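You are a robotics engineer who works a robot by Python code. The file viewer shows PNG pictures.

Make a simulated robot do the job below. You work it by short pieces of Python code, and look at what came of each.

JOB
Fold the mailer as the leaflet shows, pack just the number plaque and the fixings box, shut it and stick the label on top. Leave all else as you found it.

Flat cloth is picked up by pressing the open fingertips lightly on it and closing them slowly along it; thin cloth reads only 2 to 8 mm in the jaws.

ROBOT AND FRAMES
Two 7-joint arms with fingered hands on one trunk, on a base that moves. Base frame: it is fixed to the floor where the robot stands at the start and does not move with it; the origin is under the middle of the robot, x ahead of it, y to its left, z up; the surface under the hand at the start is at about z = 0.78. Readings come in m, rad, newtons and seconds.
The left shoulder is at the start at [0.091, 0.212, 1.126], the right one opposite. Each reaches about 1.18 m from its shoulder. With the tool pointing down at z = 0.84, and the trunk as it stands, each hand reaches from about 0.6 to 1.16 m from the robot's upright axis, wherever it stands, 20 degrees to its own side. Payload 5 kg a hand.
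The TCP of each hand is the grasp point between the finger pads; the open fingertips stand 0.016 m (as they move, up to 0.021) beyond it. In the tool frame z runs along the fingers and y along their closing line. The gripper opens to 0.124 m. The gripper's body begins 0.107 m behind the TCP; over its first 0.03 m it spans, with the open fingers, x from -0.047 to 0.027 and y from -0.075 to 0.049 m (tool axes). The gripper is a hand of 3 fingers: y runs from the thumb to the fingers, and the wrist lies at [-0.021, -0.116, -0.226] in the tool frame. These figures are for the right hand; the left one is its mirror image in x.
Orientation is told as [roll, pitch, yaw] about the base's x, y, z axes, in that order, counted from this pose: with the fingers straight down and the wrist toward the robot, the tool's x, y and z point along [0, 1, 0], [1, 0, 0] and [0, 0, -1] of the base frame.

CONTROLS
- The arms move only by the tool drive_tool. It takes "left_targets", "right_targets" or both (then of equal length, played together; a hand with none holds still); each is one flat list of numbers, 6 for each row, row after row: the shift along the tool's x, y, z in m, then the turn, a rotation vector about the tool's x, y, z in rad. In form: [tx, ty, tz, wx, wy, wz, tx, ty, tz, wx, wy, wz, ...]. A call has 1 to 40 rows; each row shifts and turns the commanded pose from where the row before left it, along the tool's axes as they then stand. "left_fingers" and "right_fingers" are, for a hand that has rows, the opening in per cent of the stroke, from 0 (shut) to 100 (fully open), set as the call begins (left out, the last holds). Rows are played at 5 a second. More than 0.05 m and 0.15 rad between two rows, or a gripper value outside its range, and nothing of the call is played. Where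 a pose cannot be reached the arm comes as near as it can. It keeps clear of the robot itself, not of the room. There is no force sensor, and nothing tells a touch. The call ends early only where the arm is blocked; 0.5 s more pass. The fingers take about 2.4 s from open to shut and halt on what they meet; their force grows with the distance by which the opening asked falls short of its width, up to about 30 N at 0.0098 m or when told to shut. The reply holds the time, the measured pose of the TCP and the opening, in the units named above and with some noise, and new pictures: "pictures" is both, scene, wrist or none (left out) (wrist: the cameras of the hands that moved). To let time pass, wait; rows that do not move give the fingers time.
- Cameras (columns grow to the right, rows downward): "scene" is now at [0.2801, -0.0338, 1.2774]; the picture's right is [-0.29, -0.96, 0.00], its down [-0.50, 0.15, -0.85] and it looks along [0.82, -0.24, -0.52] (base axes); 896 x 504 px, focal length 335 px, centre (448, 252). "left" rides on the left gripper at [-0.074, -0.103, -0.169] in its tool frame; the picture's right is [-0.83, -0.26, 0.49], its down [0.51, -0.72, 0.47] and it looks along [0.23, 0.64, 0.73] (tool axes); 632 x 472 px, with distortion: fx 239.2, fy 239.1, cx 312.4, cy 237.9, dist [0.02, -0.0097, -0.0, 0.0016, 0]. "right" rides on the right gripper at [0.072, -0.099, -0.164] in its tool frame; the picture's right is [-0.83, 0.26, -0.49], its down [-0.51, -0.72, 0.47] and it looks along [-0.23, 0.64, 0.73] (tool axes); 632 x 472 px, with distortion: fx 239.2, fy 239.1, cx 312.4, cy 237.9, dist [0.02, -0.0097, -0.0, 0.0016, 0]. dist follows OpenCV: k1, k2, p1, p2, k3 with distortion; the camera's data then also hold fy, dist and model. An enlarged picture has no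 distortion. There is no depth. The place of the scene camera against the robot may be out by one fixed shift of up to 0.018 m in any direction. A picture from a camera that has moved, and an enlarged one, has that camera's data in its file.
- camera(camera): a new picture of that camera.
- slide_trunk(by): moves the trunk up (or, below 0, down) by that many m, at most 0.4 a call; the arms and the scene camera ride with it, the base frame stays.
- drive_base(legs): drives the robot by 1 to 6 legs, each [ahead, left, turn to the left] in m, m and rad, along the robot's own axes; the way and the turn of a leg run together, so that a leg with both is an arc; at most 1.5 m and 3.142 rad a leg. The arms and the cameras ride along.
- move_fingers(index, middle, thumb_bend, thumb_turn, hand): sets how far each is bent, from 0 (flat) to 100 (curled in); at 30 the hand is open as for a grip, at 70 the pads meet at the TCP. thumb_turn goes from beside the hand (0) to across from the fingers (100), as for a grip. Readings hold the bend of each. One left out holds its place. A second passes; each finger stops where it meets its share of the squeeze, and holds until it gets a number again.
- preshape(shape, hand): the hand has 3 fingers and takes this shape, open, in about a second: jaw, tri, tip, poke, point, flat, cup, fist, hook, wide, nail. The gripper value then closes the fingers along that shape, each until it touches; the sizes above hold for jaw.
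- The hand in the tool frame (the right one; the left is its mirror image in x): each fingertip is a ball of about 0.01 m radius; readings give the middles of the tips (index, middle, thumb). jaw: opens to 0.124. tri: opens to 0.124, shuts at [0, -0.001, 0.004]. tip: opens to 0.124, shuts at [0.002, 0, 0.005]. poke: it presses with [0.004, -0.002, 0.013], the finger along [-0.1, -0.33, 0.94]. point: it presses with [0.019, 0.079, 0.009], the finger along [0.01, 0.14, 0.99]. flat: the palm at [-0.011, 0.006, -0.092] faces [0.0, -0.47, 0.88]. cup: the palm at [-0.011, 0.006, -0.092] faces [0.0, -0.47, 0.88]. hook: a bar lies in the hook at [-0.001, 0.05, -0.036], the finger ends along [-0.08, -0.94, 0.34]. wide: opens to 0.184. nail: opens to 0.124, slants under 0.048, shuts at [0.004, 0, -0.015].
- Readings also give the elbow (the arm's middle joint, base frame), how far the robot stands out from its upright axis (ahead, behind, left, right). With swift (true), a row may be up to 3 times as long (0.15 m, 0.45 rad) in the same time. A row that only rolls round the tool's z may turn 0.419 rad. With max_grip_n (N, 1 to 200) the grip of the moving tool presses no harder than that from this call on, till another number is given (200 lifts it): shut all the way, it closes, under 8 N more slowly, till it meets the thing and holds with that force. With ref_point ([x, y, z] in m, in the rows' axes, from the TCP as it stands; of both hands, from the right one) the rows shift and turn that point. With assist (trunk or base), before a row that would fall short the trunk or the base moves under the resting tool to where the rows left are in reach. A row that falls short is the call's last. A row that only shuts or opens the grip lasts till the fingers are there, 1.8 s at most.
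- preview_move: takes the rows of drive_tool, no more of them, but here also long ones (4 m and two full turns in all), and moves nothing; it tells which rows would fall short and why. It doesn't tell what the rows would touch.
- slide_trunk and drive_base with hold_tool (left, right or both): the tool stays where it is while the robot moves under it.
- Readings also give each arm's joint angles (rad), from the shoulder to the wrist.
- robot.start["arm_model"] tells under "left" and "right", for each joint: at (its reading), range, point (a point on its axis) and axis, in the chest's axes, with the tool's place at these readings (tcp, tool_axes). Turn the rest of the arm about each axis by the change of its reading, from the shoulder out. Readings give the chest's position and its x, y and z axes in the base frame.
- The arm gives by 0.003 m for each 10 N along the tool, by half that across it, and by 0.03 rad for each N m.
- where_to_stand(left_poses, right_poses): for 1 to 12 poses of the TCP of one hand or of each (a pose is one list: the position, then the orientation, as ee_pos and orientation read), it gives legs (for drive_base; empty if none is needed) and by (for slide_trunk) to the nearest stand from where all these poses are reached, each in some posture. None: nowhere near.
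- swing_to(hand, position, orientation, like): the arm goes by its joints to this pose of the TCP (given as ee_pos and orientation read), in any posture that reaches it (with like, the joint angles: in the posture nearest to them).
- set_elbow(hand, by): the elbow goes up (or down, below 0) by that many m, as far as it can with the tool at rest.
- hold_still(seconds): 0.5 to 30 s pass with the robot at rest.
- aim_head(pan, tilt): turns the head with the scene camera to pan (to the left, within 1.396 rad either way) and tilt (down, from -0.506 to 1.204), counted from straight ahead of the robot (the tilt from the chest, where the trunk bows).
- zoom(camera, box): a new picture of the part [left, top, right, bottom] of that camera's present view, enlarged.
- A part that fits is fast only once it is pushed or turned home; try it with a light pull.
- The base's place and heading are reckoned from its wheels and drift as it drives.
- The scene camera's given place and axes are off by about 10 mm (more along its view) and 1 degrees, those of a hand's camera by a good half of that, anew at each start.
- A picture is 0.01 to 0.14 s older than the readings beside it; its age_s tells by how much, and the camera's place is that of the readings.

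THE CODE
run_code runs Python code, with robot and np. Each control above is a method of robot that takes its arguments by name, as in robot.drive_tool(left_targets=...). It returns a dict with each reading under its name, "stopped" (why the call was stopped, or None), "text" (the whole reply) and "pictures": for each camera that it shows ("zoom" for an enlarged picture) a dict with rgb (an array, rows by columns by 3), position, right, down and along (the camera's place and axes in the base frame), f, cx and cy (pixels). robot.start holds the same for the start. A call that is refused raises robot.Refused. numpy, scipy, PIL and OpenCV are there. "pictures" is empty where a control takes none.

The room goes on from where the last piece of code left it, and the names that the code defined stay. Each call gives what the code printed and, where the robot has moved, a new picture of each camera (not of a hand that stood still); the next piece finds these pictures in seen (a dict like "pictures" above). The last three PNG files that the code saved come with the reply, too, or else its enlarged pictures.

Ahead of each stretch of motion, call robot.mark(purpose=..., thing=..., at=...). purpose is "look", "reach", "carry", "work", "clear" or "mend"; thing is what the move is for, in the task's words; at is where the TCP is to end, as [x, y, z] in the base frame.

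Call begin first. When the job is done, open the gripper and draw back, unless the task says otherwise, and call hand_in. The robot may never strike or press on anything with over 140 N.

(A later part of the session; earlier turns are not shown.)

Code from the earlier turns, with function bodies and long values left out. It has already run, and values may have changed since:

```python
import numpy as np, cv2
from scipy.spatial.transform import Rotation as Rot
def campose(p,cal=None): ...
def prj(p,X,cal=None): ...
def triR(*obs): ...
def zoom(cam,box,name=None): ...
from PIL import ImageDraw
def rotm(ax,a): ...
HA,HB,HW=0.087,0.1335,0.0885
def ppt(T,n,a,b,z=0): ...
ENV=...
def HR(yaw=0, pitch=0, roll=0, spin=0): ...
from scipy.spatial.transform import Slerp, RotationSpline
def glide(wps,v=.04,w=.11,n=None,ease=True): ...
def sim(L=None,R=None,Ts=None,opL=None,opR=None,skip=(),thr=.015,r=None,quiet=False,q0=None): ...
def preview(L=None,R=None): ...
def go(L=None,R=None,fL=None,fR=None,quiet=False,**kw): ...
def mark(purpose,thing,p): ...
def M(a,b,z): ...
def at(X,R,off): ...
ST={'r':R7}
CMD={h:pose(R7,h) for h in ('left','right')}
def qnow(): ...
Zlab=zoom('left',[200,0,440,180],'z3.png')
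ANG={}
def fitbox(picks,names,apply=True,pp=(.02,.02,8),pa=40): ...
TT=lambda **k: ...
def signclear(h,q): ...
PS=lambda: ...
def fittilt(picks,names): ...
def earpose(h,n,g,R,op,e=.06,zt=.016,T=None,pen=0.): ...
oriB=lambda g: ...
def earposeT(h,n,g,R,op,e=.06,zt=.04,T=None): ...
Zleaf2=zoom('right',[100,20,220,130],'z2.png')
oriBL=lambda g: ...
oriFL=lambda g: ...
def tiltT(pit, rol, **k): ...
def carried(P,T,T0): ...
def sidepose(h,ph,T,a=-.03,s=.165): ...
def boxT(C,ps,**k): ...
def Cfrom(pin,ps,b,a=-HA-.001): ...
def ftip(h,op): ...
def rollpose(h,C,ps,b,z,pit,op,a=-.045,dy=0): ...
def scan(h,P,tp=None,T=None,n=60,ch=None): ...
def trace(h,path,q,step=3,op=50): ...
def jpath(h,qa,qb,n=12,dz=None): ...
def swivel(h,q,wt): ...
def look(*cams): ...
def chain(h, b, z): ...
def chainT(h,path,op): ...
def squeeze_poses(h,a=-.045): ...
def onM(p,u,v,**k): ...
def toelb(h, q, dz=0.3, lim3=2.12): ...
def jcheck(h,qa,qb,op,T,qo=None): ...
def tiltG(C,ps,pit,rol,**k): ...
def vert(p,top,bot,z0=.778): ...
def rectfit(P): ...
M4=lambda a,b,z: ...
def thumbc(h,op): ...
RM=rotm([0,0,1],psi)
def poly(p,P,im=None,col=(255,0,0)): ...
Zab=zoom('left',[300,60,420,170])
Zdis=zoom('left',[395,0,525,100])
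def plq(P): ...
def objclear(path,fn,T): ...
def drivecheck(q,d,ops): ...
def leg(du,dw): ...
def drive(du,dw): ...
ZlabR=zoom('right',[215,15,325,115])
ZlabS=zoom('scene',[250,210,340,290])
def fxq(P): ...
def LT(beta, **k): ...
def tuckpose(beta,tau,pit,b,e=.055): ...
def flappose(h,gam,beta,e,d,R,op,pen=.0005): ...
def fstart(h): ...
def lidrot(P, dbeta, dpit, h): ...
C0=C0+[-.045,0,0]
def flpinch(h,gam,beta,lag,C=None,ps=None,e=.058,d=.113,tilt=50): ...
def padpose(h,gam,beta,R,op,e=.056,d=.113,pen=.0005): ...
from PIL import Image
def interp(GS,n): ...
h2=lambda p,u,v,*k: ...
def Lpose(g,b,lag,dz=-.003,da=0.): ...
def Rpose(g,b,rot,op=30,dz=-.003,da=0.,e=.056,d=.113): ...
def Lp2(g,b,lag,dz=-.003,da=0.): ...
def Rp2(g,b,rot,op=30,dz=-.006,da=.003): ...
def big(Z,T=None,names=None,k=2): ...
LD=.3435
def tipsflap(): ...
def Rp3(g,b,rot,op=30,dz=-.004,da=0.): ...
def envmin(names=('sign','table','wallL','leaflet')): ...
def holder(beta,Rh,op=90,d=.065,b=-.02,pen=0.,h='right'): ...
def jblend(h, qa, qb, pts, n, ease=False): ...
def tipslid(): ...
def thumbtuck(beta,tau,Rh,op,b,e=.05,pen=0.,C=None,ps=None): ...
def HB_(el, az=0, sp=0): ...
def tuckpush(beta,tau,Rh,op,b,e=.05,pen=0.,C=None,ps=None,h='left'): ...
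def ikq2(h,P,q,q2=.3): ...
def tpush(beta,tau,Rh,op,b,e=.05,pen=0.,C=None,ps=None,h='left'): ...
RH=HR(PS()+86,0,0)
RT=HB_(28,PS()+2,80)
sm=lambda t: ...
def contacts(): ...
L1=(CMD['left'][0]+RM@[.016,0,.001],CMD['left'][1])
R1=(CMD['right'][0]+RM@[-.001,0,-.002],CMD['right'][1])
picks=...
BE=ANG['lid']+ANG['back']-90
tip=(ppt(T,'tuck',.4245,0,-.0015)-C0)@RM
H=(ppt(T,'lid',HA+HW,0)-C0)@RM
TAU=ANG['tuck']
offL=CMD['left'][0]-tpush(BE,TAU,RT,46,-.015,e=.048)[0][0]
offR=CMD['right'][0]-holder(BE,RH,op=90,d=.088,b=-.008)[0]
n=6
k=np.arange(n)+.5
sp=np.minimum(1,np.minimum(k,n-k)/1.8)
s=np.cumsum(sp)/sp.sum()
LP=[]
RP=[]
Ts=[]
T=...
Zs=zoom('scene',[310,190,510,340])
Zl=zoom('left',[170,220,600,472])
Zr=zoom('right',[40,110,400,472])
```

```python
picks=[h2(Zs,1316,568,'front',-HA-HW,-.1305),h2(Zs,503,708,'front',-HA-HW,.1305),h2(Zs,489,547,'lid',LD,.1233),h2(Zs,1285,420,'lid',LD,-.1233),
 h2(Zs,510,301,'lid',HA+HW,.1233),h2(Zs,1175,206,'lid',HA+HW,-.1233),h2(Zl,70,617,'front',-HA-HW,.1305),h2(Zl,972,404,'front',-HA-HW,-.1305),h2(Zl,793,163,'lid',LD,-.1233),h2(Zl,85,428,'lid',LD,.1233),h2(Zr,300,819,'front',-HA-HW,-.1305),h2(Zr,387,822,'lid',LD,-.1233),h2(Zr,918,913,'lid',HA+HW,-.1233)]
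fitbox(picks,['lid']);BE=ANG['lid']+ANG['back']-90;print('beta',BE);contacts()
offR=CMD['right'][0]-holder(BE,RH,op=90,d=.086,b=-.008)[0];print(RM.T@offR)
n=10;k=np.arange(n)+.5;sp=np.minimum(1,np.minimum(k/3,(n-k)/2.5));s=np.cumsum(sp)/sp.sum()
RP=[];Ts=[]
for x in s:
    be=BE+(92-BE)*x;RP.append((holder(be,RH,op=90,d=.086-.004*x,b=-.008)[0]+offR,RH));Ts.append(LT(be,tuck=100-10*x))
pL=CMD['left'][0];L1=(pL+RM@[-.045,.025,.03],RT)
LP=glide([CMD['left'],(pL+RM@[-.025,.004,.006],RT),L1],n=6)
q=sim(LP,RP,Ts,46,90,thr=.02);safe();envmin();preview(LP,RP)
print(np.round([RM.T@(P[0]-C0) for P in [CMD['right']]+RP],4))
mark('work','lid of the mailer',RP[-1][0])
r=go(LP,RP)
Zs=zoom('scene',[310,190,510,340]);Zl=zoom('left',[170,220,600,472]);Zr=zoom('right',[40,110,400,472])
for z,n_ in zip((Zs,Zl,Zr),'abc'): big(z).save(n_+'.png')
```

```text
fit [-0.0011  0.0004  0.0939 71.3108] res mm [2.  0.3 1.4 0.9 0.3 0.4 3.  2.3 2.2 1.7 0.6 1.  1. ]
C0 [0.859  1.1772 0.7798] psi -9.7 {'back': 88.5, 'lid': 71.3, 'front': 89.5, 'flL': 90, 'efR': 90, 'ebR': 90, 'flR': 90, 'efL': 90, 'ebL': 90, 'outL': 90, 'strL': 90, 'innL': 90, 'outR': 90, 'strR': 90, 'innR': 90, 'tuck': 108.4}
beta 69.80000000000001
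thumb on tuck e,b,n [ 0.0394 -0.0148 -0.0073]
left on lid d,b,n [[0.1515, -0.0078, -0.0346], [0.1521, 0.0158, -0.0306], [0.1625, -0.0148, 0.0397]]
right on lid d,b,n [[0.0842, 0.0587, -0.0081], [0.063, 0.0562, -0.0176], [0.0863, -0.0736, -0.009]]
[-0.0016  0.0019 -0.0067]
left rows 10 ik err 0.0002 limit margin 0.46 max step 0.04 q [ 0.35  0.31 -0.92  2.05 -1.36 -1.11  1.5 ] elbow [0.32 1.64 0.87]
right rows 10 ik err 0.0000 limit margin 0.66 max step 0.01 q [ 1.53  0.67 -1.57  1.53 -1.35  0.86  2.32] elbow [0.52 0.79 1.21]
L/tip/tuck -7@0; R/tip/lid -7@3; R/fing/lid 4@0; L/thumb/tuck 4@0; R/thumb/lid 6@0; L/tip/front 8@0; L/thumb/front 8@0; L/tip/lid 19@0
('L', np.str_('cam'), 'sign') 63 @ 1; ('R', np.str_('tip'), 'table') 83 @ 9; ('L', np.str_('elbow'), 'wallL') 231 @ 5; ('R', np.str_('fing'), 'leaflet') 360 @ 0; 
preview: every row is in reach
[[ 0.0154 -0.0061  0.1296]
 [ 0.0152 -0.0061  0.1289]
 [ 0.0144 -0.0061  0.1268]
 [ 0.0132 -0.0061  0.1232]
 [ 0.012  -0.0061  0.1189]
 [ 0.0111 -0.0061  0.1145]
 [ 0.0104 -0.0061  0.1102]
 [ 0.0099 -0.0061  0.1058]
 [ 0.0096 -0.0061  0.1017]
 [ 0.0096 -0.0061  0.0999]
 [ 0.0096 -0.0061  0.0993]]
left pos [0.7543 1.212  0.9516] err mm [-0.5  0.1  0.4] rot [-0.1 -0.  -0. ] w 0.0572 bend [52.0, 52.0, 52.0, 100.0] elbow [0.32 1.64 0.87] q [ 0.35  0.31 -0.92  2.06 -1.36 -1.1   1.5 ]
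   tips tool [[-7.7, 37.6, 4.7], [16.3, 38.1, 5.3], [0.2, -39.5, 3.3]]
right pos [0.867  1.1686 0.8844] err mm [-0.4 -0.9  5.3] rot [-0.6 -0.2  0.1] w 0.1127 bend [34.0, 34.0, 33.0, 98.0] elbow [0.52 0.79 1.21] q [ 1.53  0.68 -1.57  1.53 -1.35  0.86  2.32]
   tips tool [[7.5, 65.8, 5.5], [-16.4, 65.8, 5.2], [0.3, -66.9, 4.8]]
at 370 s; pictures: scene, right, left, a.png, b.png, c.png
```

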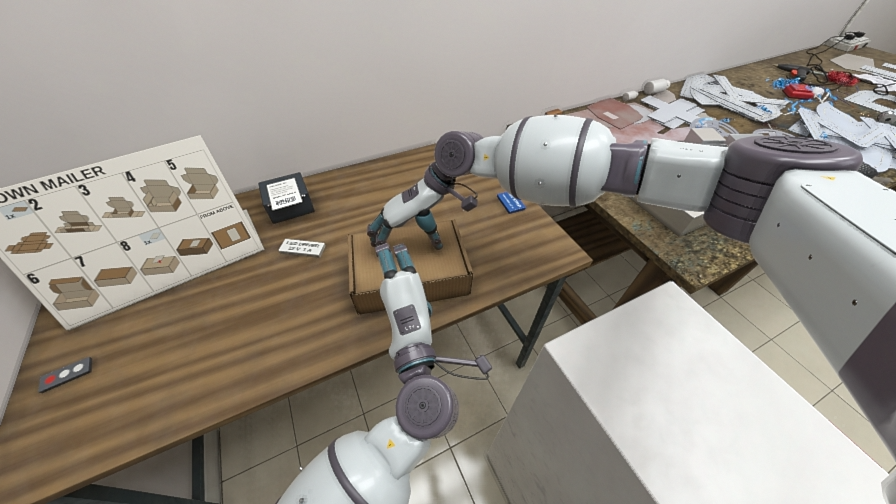

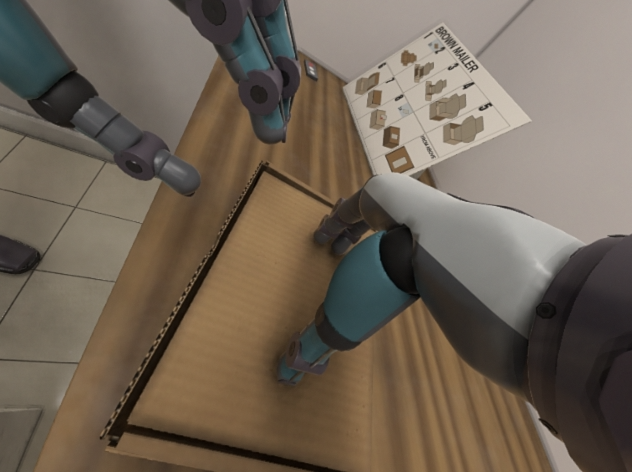

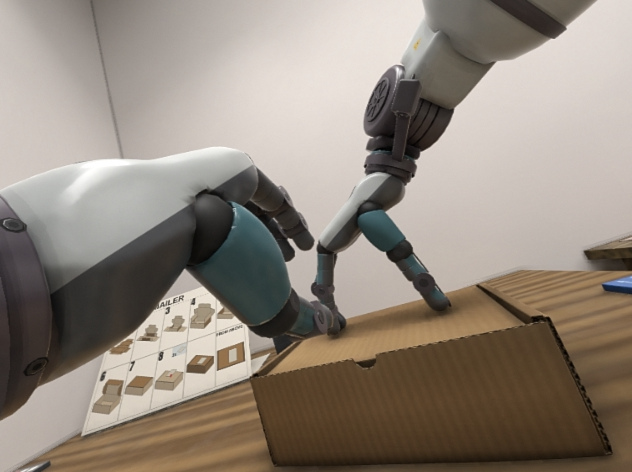

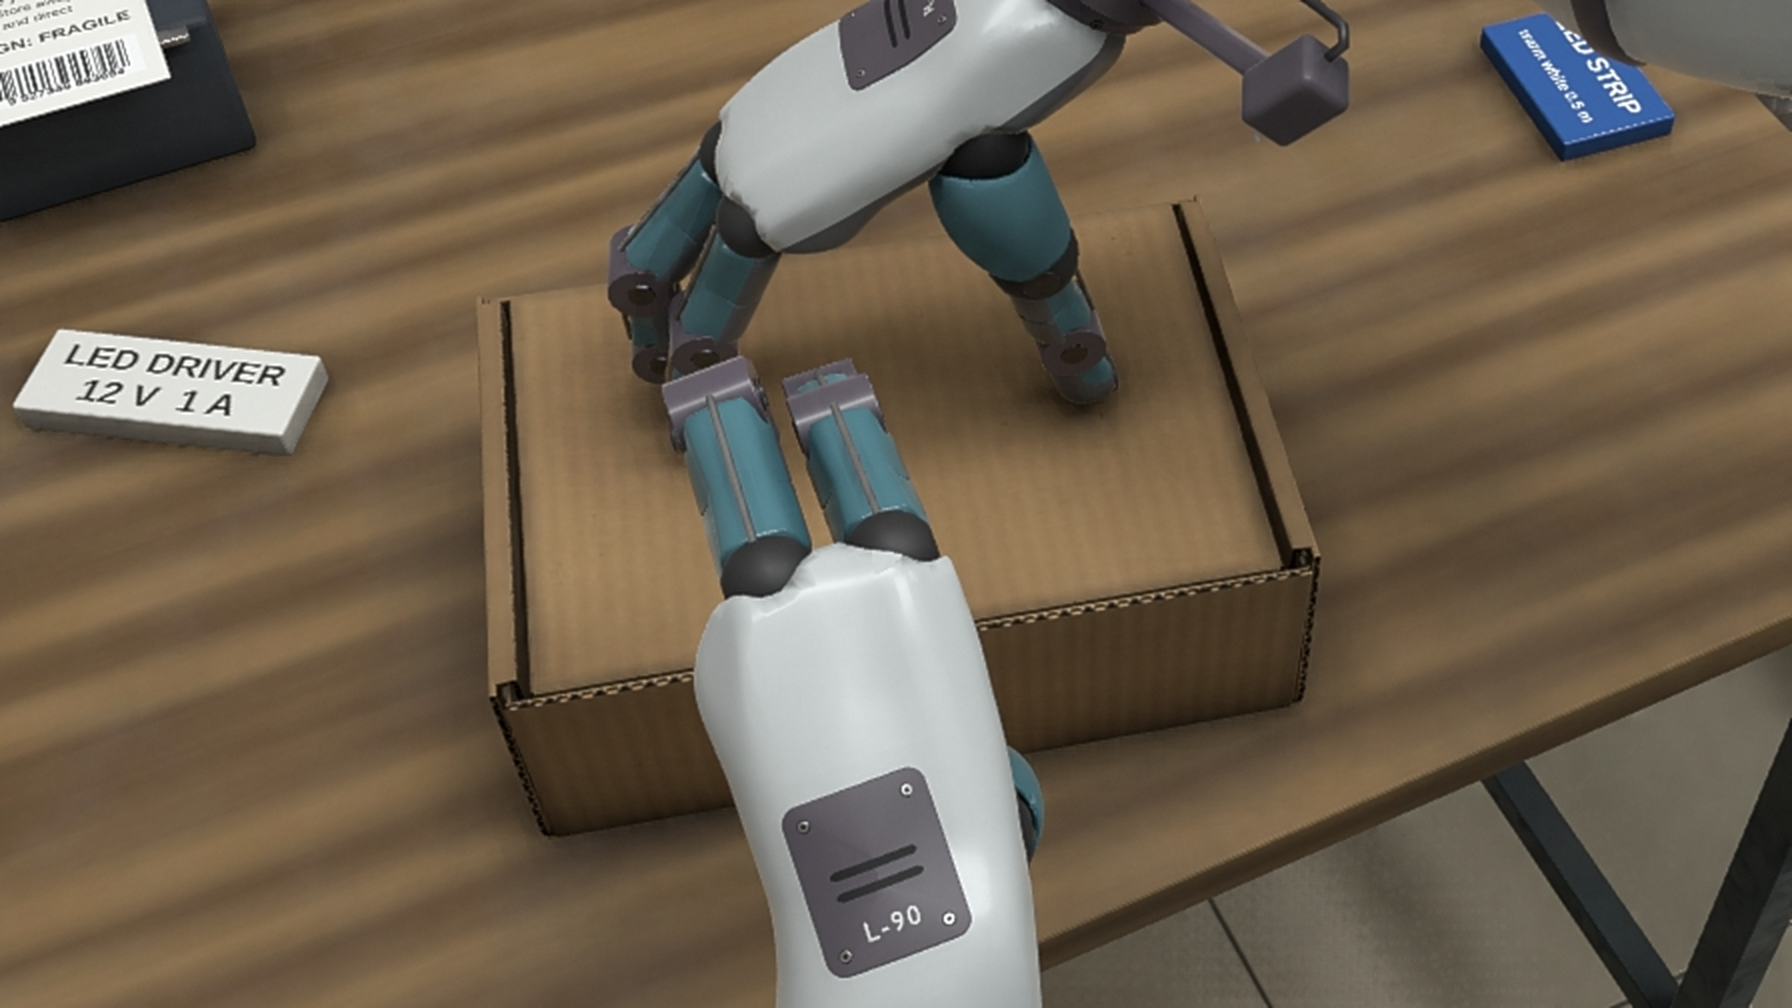

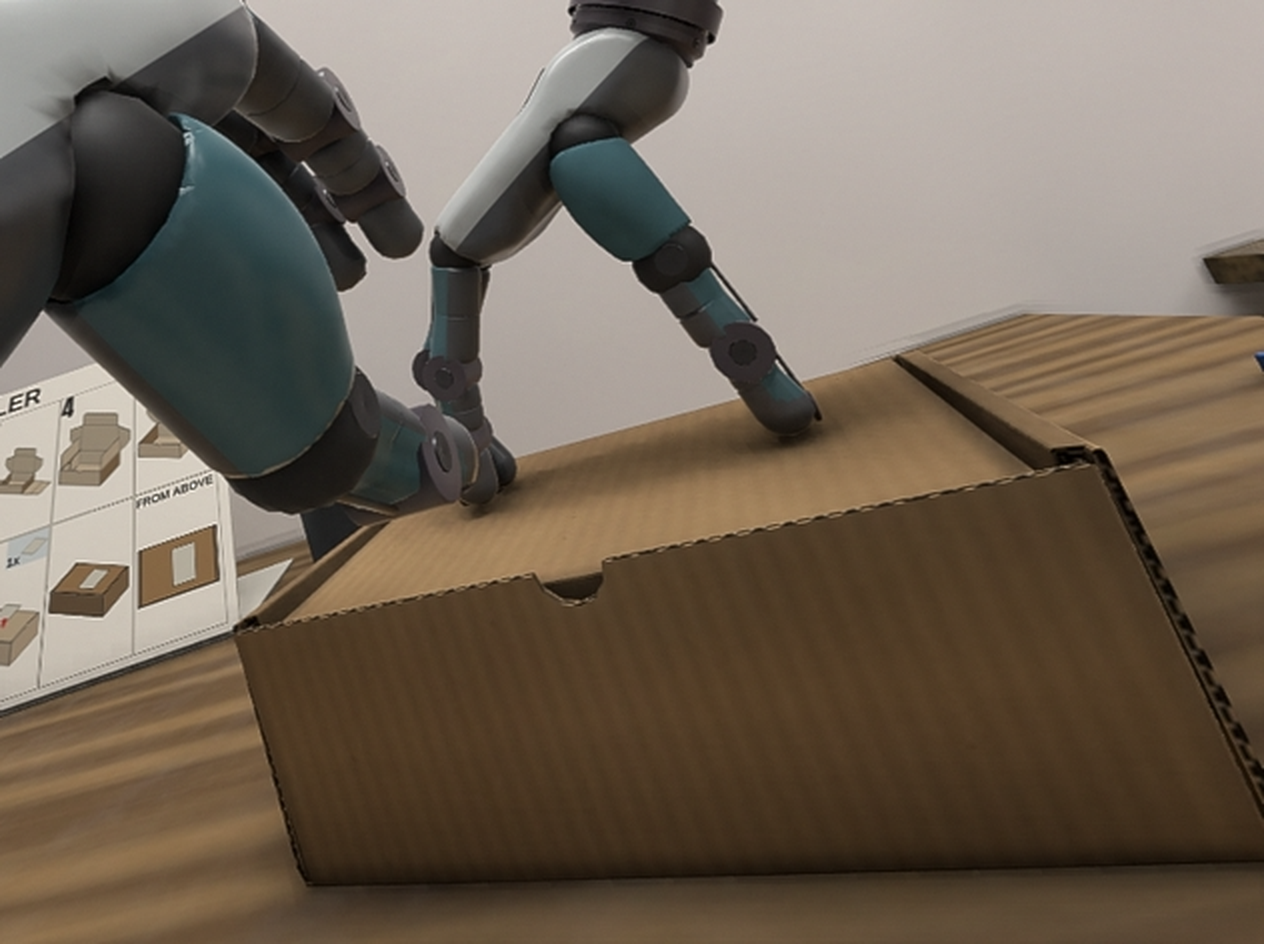

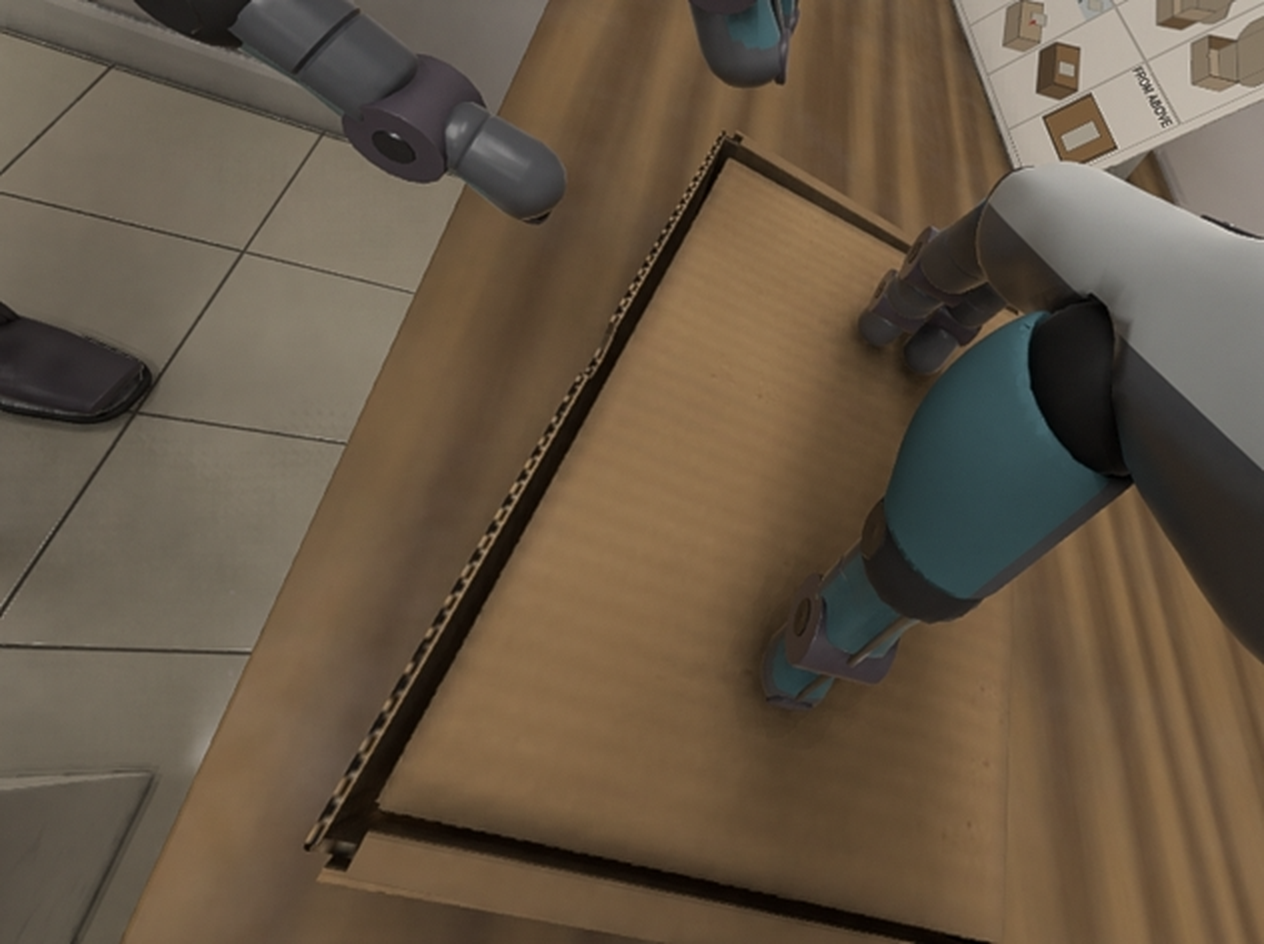

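```python
Image.fromarray(Zab['rgb']).save('a.png');Image.fromarray(Zleaf2['rgb']).save('b.png')
Zd=zoom('scene',[250,165,325,230]);Image.fromarray(Zd['rgb']).save('c.png')
```

```text
at 370 s; pictures: a.png, b.png, c.png
```

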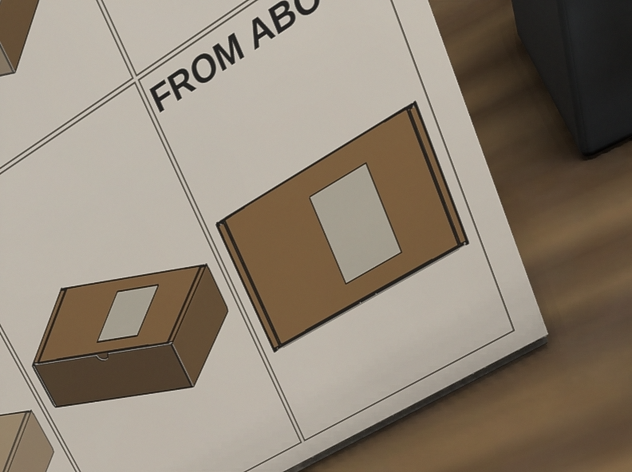

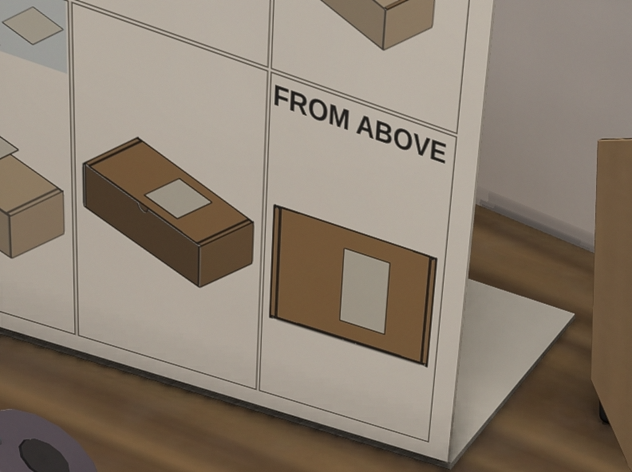

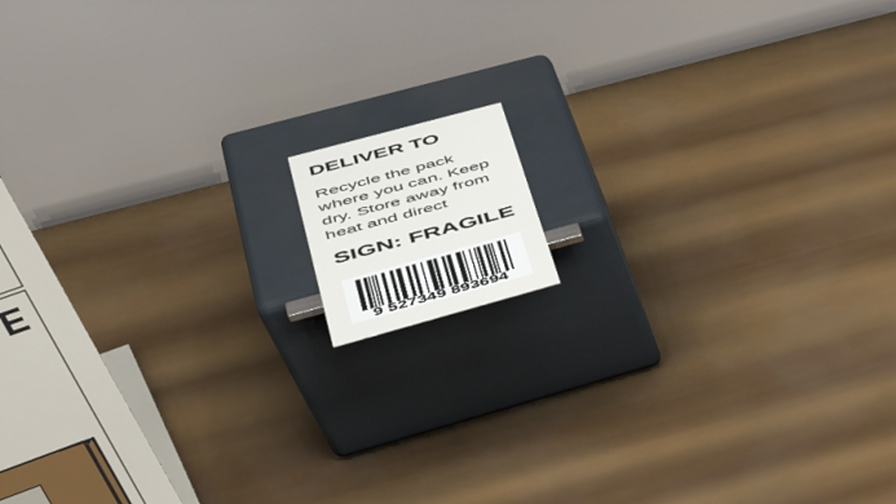

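```python
for O,Lq in (([(216,224),(416,101),(468,243),(274,351)],[(310,197),(366,163),(402,252),(346,284)]),([(274,205),(437,257),(428,366),(270,317)],[(343,247),(390,263),(385,334),(340,319)])):
    Hm=cv2.getPerspectiveTransform(np.float32(O),np.float32([(.09,.1355),(.09,-.1355),(-.09,-.1355),(-.09,.1355)]))
    X=cv2.perspectiveTransform(np.float32([Lq]),Hm)[0];print(np.round(X,4).tolist(),'centre',X.mean(0),'size',np.linalg.norm(X[0]-X[3]),np.linalg.norm(X[0]-X[1]))
W=Image.new('RGB',(1800,1010))
for i,z in enumerate((ZlabR,ZlabS,Zdis,Zlab)):
    W.paste(Image.fromarray(z['rgb']),((i%2)*900,(i//2)*505));print(z['cam'],np.round(campose(z)[0],3),z['rgb'].shape)
W.save('a.png')
```

```text
[[0.05820000171661377, 0.01730000041425228], [0.058400001376867294, -0.05829999968409538], [-0.05889999866485596, -0.05950000137090683], [-0.05920000001788139, 0.01769999973475933]] centre [-0.0004 -0.0207] size 0.1174344 0.07564332
[[0.05889999866485596, 0.01979999989271164], [0.05719999969005585, -0.05900000035762787], [-0.059300001710653305, -0.05889999866485596], [-0.05770000070333481, 0.01810000091791153]] centre [-0.0002 -0.02  ] size 0.1165687 0.078858085
right [1.    0.847 1.093] (472, 632, 3)
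scene [0.581 1.29  1.466] (504, 896, 3)
left [0.762 1.519 1.052] (472, 632, 3)
left [1.126 1.4   1.101] (472, 632, 3)
at 370 s; pictures: a.png
```

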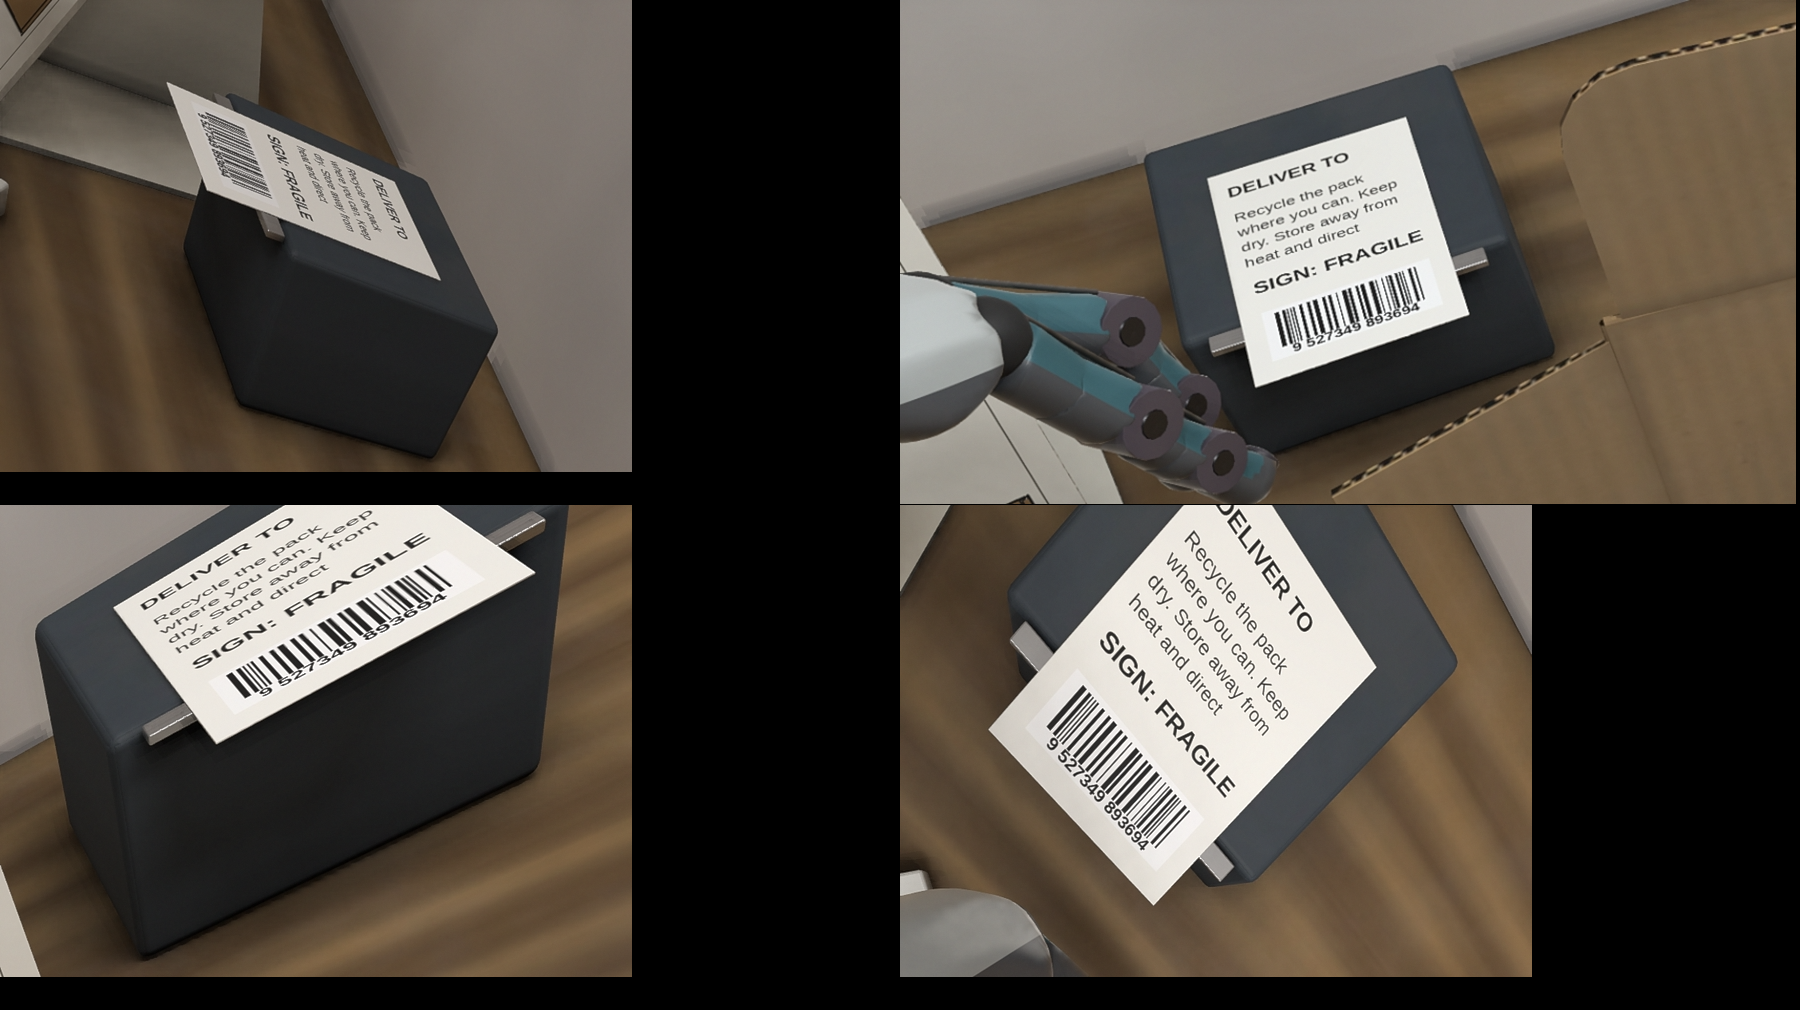

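```python
cs={'FL':[(ZlabR,167,82),(ZlabS,355,387),(Zdis,216,238),(Zlab,89,224),(Zd,333,347)],
'FR':[(ZlabR,208,192),(ZlabS,569,315),(Zdis,535,68),(Zlab,254,400),(Zd,560,283)],
'BR':[(ZlabR,440,279),(ZlabS,507,117),(Zlab,476,162),(Zd,501,103)],
'BL':[(ZlabR,399,178),(ZlabS,308,178),(Zdis,113,104),(Zd,288,157)],
'barL':[(ZlabS,312,350),(Zdis,146,232),(Zlab,111,131),(Zd,288,315)],
'barR':[(ZlabR,268,233),(ZlabS,588,260),(Zdis,544,17),(Zlab,320,374),(Zd,582,235)],
'botFR':[(ZlabR,240,403),(ZlabS,653,354),(Zdis,536,268),(Zd,660,360)],
'topFR':[(ZlabR,293,251),(ZlabS,606,240),(Zlab,354,376),(Zd,603,218)],
'topBR':[(ZlabR,497,330),(ZlabS,549,68),(Zlab,557,158),(Zd,547,58)]}
LC={}
for k_,o in cs.items():
    X,e=triR(*o);X2,e2=triR(*[x for x in o if x[0] is ZlabR or x[0] is ZlabS or x[0] is Zd]);LC[k_]=X;print(k_,np.round(X,4),e,np.round(X2,4),e2)
print(np.linalg.norm(LC['FL']-LC['FR']),np.linalg.norm(LC['BR']-LC['FR']),np.linalg.norm(LC['BL']-LC['FL']))
```

```text
FL [1.1478 1.4583 0.8552] [0.0007, 0.0014, 0.0008, 0.0047, 0.0041] [1.1493 1.4614 0.8538] [0.0005, 0.0013, 0.0015]
FR [1.154  1.3826 0.8552] [0.0016, 0.0013, 0.0004, 0.0044, 0.0041] [1.1561 1.3856 0.8529] [0.0007, 0.0013, 0.0017]
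BR [1.266  1.3915 0.8563] [0.0011, 0.0008, 0.0045, 0.0044] [1.2685 1.3944 0.8544] [0.0003, 0.0018, 0.0019]
BL [1.2621 1.4688 0.8558] [0.0017, 0.0008, 0.0024, 0.003] [1.2635 1.4704 0.855 ] [0.0014, 0.0019, 0.0017]
barL [1.1715 1.4721 0.8547] [0.0008, 0.0003, 0.0046, 0.0039] [1.1747 1.4753 0.8521] [0.0015, 0.0015]
barR [1.1791 1.3728 0.8541] [0.0015, 0.0008, 0.0002, 0.0038, 0.0039] [1.181  1.3753 0.8523] [0.001, 0.0015, 0.0019]
botFR [1.1894 1.3664 0.7813] [0.0009, 0.0002, 0.0019, 0.0025] [1.1906 1.3675 0.7804] [0.0008, 0.001, 0.0016]
topFR [1.188  1.3648 0.854 ] [0.0009, 0.0012, 0.0047, 0.004] [1.1897 1.3675 0.8521] [0.0003, 0.0015, 0.0015]
topBR [1.2934 1.373  0.8533] [0.0011, 0.0007, 0.0041, 0.0043] [1.2958 1.3756 0.8514] [0.0004, 0.0021, 0.0021]
0.07592329699795258 0.11239978152527166 0.11477994620156258
at 370 s; pictures: none, as the robot has not moved
```

```python
ANG.update(lid=93,tuck=90)
for k_ in ('fix','plaque'): ENV.pop(k_,None)
LY=4.7;LF=np.array([1.1525,1.4235,.8540]);RLB=rotm([0,0,1],np.radians(LY))
ENV['disp']=(list(LF+RLB@[.088,0,-.039]),[.056,.058,.038],LY);ENV['bar']=(list(LF+RLB@[.028,0,-.0025]),[.004,.05,.002],LY)
EL=30;RG=HR(LY,90-EL,0)
def labgrip(et=.011,db=.008,back=0.,up=0.):
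    # thumb tip's centre et behind the label's front edge, when shut
    X=LF+RLB@[et-back,db,-.0095+up];return at(X,RG,thumbc('left',0))
G=labgrip();PG=labgrip(back=.05,up=.018)
print(G[0],PG[0])
WL=[CMD['left'],(np.array([.83,1.335,.972]),Slerp([0,1],Rot.from_matrix([RT,RG]))(.45).as_matrix()),(np.array([.97,1.435,.955]),Slerp([0,1],Rot.from_matrix([RT,RG]))(.9).as_matrix()),PG]
LP=glide(WL,v=.042)
RHp=HR(PS()+90,0,0)
RWait=(M(.035,-.135,.175),RHp)
RP=glide([CMD['right'],(CMD['right'][0]+[0,0,.022],RH),(M(.02,-.05,.16),RH),RWait],v=.025)
print(len(LP),len(RP))
opsR=[90]*3+[max(25,90-6*i) for i in range(30)]
q=sim(LP,RP,TT(),[40]*3+[32],opsR,thr=.035);safe();envmin();preview(LP,RP)
q2=sim(glide([PG,G]),None,TT(),32,25,thr=.04,q0=q);sim([G],None,TT(),0,25,thr=.02,q0=q2)
trace('left',LP,qnow()['left'],3)
```

```text
[1.1631 1.4324 0.857 ] [1.1133 1.4283 0.875 ]
14 9
left rows 14 ik err 0.0001 limit margin 0.39 max step 0.14 q [ 0.75  0.43 -0.68  1.35 -1.23 -0.75  1.81] elbow [0.5  1.67 0.95]
right rows 14 ik err 0.0000 limit margin 0.66 max step 0.07 q [ 1.59  0.82 -1.48  1.47 -1.18  1.08  2.06] elbow [0.47 0.74 1.24]
R/tip/lid -1@0; R/fing/lid 10@0; L/cam/outL 12@13; L/cam/strL 13@13; R/thumb/lid 14@0; L/cam/ebL 16@13; L/cam/innL 20@13; L/cam/flL 22@13; L/cam/lid 23@13; L/cam/efL 32@12
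('L', np.str_('cam'), 'sign') 89 @ 0; ('L', np.str_('wrist'), 'table') 42 @ 13; ('L', np.str_('elbow'), 'wallL') 110 @ 7; ('L', np.str_('tip'), 'leaflet') 51 @ 13; 
preview: every row is in reach
left rows 4 ik err 0.0001 limit margin 0.78 max step 0.08 q [ 0.84  0.38 -0.71  1.14 -1.32 -0.7   1.96] elbow [0.53 1.65 0.96]
L/cam/outL 13@0; L/cam/strL 14@0; L/tip/bar 16@3; L/tip/disp 16@3; L/cam/ebL 17@0; L/cam/innL 21@0; L/fing/bar 23@3; L/cam/flL 24@0; L/fing/disp 24@3; L/cam/lid 24@0; L/wrist/table 25@3; L/thumb/bar 28@3; L/thumb/driver 28@3; L/cam/back 29@2; L/thumb/disp 32@3; L/tip/driver 34@1; L/fing/leaflet 38@3; L/fore/table 39@3; L/cam/efL 39@0; L/tip/table 40@3
left rows 1 ik err 0.0001 limit margin 0.78 max step 0.00 q [ 0.84  0.38 -0.71  1.14 -1.32 -0.7   1.96] elbow [0.53 1.65 0.96]
L/tip/bar -1@0; L/tip/disp 3@0; L/fing/bar 9@0; L/fing/disp 14@0; L/thumb/bar 15@0
0 [ 0.35  0.32 -0.91  2.06 -1.35 -1.1   1.5 ] elb [0.32 1.65 0.87] e 0.000 clr 0.089 cam sign
3 [ 0.37  0.47 -0.78  2.12 -1.19 -1.07  1.46] elb [0.34 1.72 0.9 ] e 0.000 clr 0.159 elbow wallL
6 [ 0.44  0.59 -0.66  2.02 -1.05 -0.98  1.51] elb [0.38 1.76 0.93] e 0.000 clr 0.113 elbow wallL
9 [ 0.58  0.56 -0.65  1.77 -1.04 -0.87  1.57] elb [0.43 1.74 0.94] e 0.000 clr 0.128 tip leaflet
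12 [ 0.73  0.44 -0.68  1.39 -1.2  -0.76  1.78] elb [0.49 1.68 0.95] e 0.000 clr 0.051 tip leaflet
13 [ 0.75  0.43 -0.68  1.35 -1.23 -0.75  1.81] elb [0.5  1.67 0.95] e 0.000 clr 0.048 tip leaflet
at 370 s; pictures: scene
```

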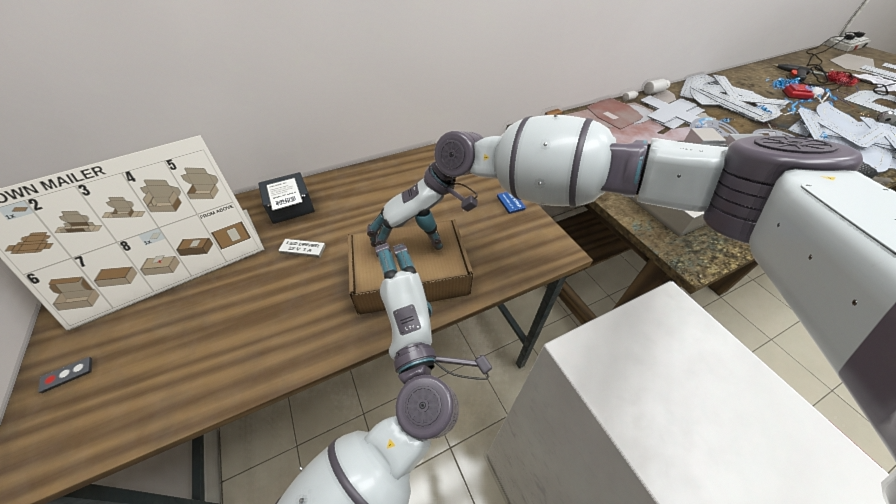

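```python
EL=33;RG=HR(LY-3,90-EL,0)
G=labgrip(db=.007);PG=labgrip(db=.009,back=.045,up=.02)
sl=Slerp([0,1],Rot.from_matrix([RT,RG]))
WL=[CMD['left'],(np.array([.83,1.33,.972]),sl(.45).as_matrix()),(np.array([.98,1.43,.955]),sl(.9).as_matrix()),PG]
LP=glide(WL,v=.042)
q=sim(LP,RP,TT(),[40]*3+[32],opsR,thr=.035);safe();envmin();preview(LP,RP)
assert min(v[0] for k,v in ST['worst'].items() if k[0]=='L' and k[1]=='cam')>.018
mark('reach','label',PG[0])
r=go(LP,RP,32,25)
```

```text
left rows 14 ik err 0.0001 limit margin 0.38 max step 0.14 q [ 0.75  0.45 -0.66  1.37 -1.13 -0.67  1.74] elbow [0.5  1.68 0.95]
right rows 14 ik err 0.0000 limit margin 0.66 max step 0.07 q [ 1.59  0.82 -1.48  1.47 -1.18  1.08  2.06] elbow [0.47 0.74 1.24]
R/tip/lid -1@0; R/fing/lid 10@0; R/thumb/lid 14@0; L/cam/outL 26@13; L/cam/strL 27@13; L/cam/ebL 30@13; L/cam/innL 34@13
('L', np.str_('cam'), 'sign') 90 @ 0; ('L', np.str_('fore'), 'table') 56 @ 13; ('L', np.str_('elbow'), 'wallL') 105 @ 7; ('L', np.str_('tip'), 'leaflet') 47 @ 13; 
preview: every row is in reach
left pos [1.1189 1.4319 0.8771] err mm [0.  2.2 0.1] rot [-0.  -0.2  0.1] w 0.0409 bend [58.0, 57.0, 56.0, 100.0] elbow [0.5  1.69 0.95] q [ 0.75  0.45 -0.66  1.38 -1.12 -0.66  1.74]
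   tips tool [[-8.2, 29.9, 4.5], [15.0, 28.8, 4.7], [-0.5, -30.2, 2.4]]
right pos [0.8707 1.0368 0.9577] err mm [ 0.  -1.4  2.9] rot [0.2 0.2 0.3] w 0.0308 bend [61.0, 60.0, 60.0, 100.0] elbow [0.47 0.74 1.25] q [ 1.59  0.83 -1.49  1.48 -1.18  1.08  2.07]
   tips tool [[8.2, 24.4, 4.7], [-16.0, 24.2, 4.4], [0.6, -25.2, 4.0]]
at 373 s; pictures: scene, right, left
```

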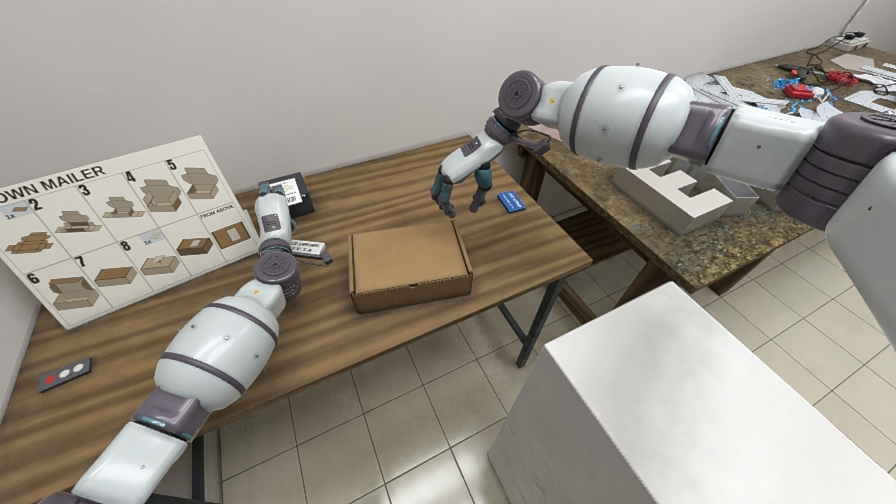

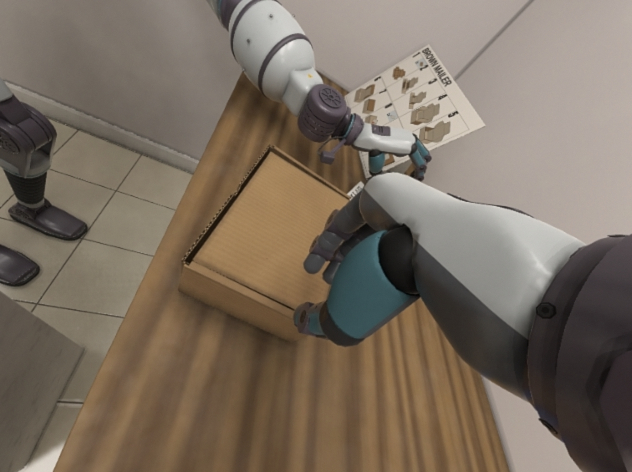

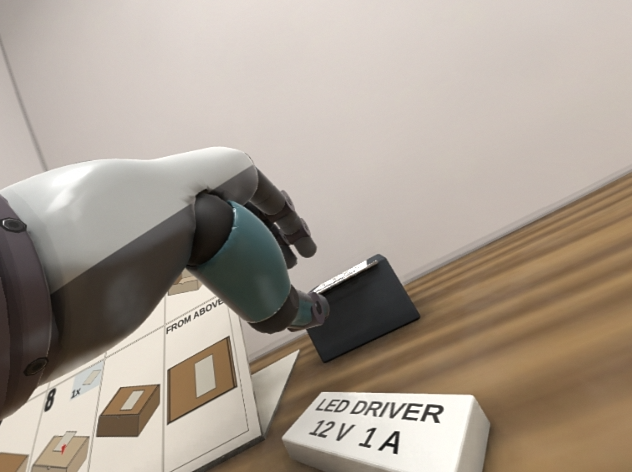

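```python
Zl=zoom('left',[290,235,430,340]);Zs=zoom('scene',[335,205,490,325]);Zd2=zoom('scene',[240,165,330,235]);Zr=zoom('right',[160,130,400,350])
def mk(Z,pts,k=2):
    im=big(Z,k=k);d=ImageDraw.Draw(im)
    for X in pts:
        u,v=(prj(Z,X)+.5)*k-.5;d.ellipse([u-4,v-4,u+4,v+4],outline=(255,0,0))
    return im
lab=[LF+RLB@[x,y,0] for x,y in ((0,.038),(0,-.038),(.114,-.038),(.114,.038))]
mk(Zl,lab+[LF+RLB@[.025,-.05,-.001]]).save('a.png');big(Zs).save('b.png');big(Zr).save('c.png')
```

```text
at 373 s; pictures: a.png, b.png, c.png
```

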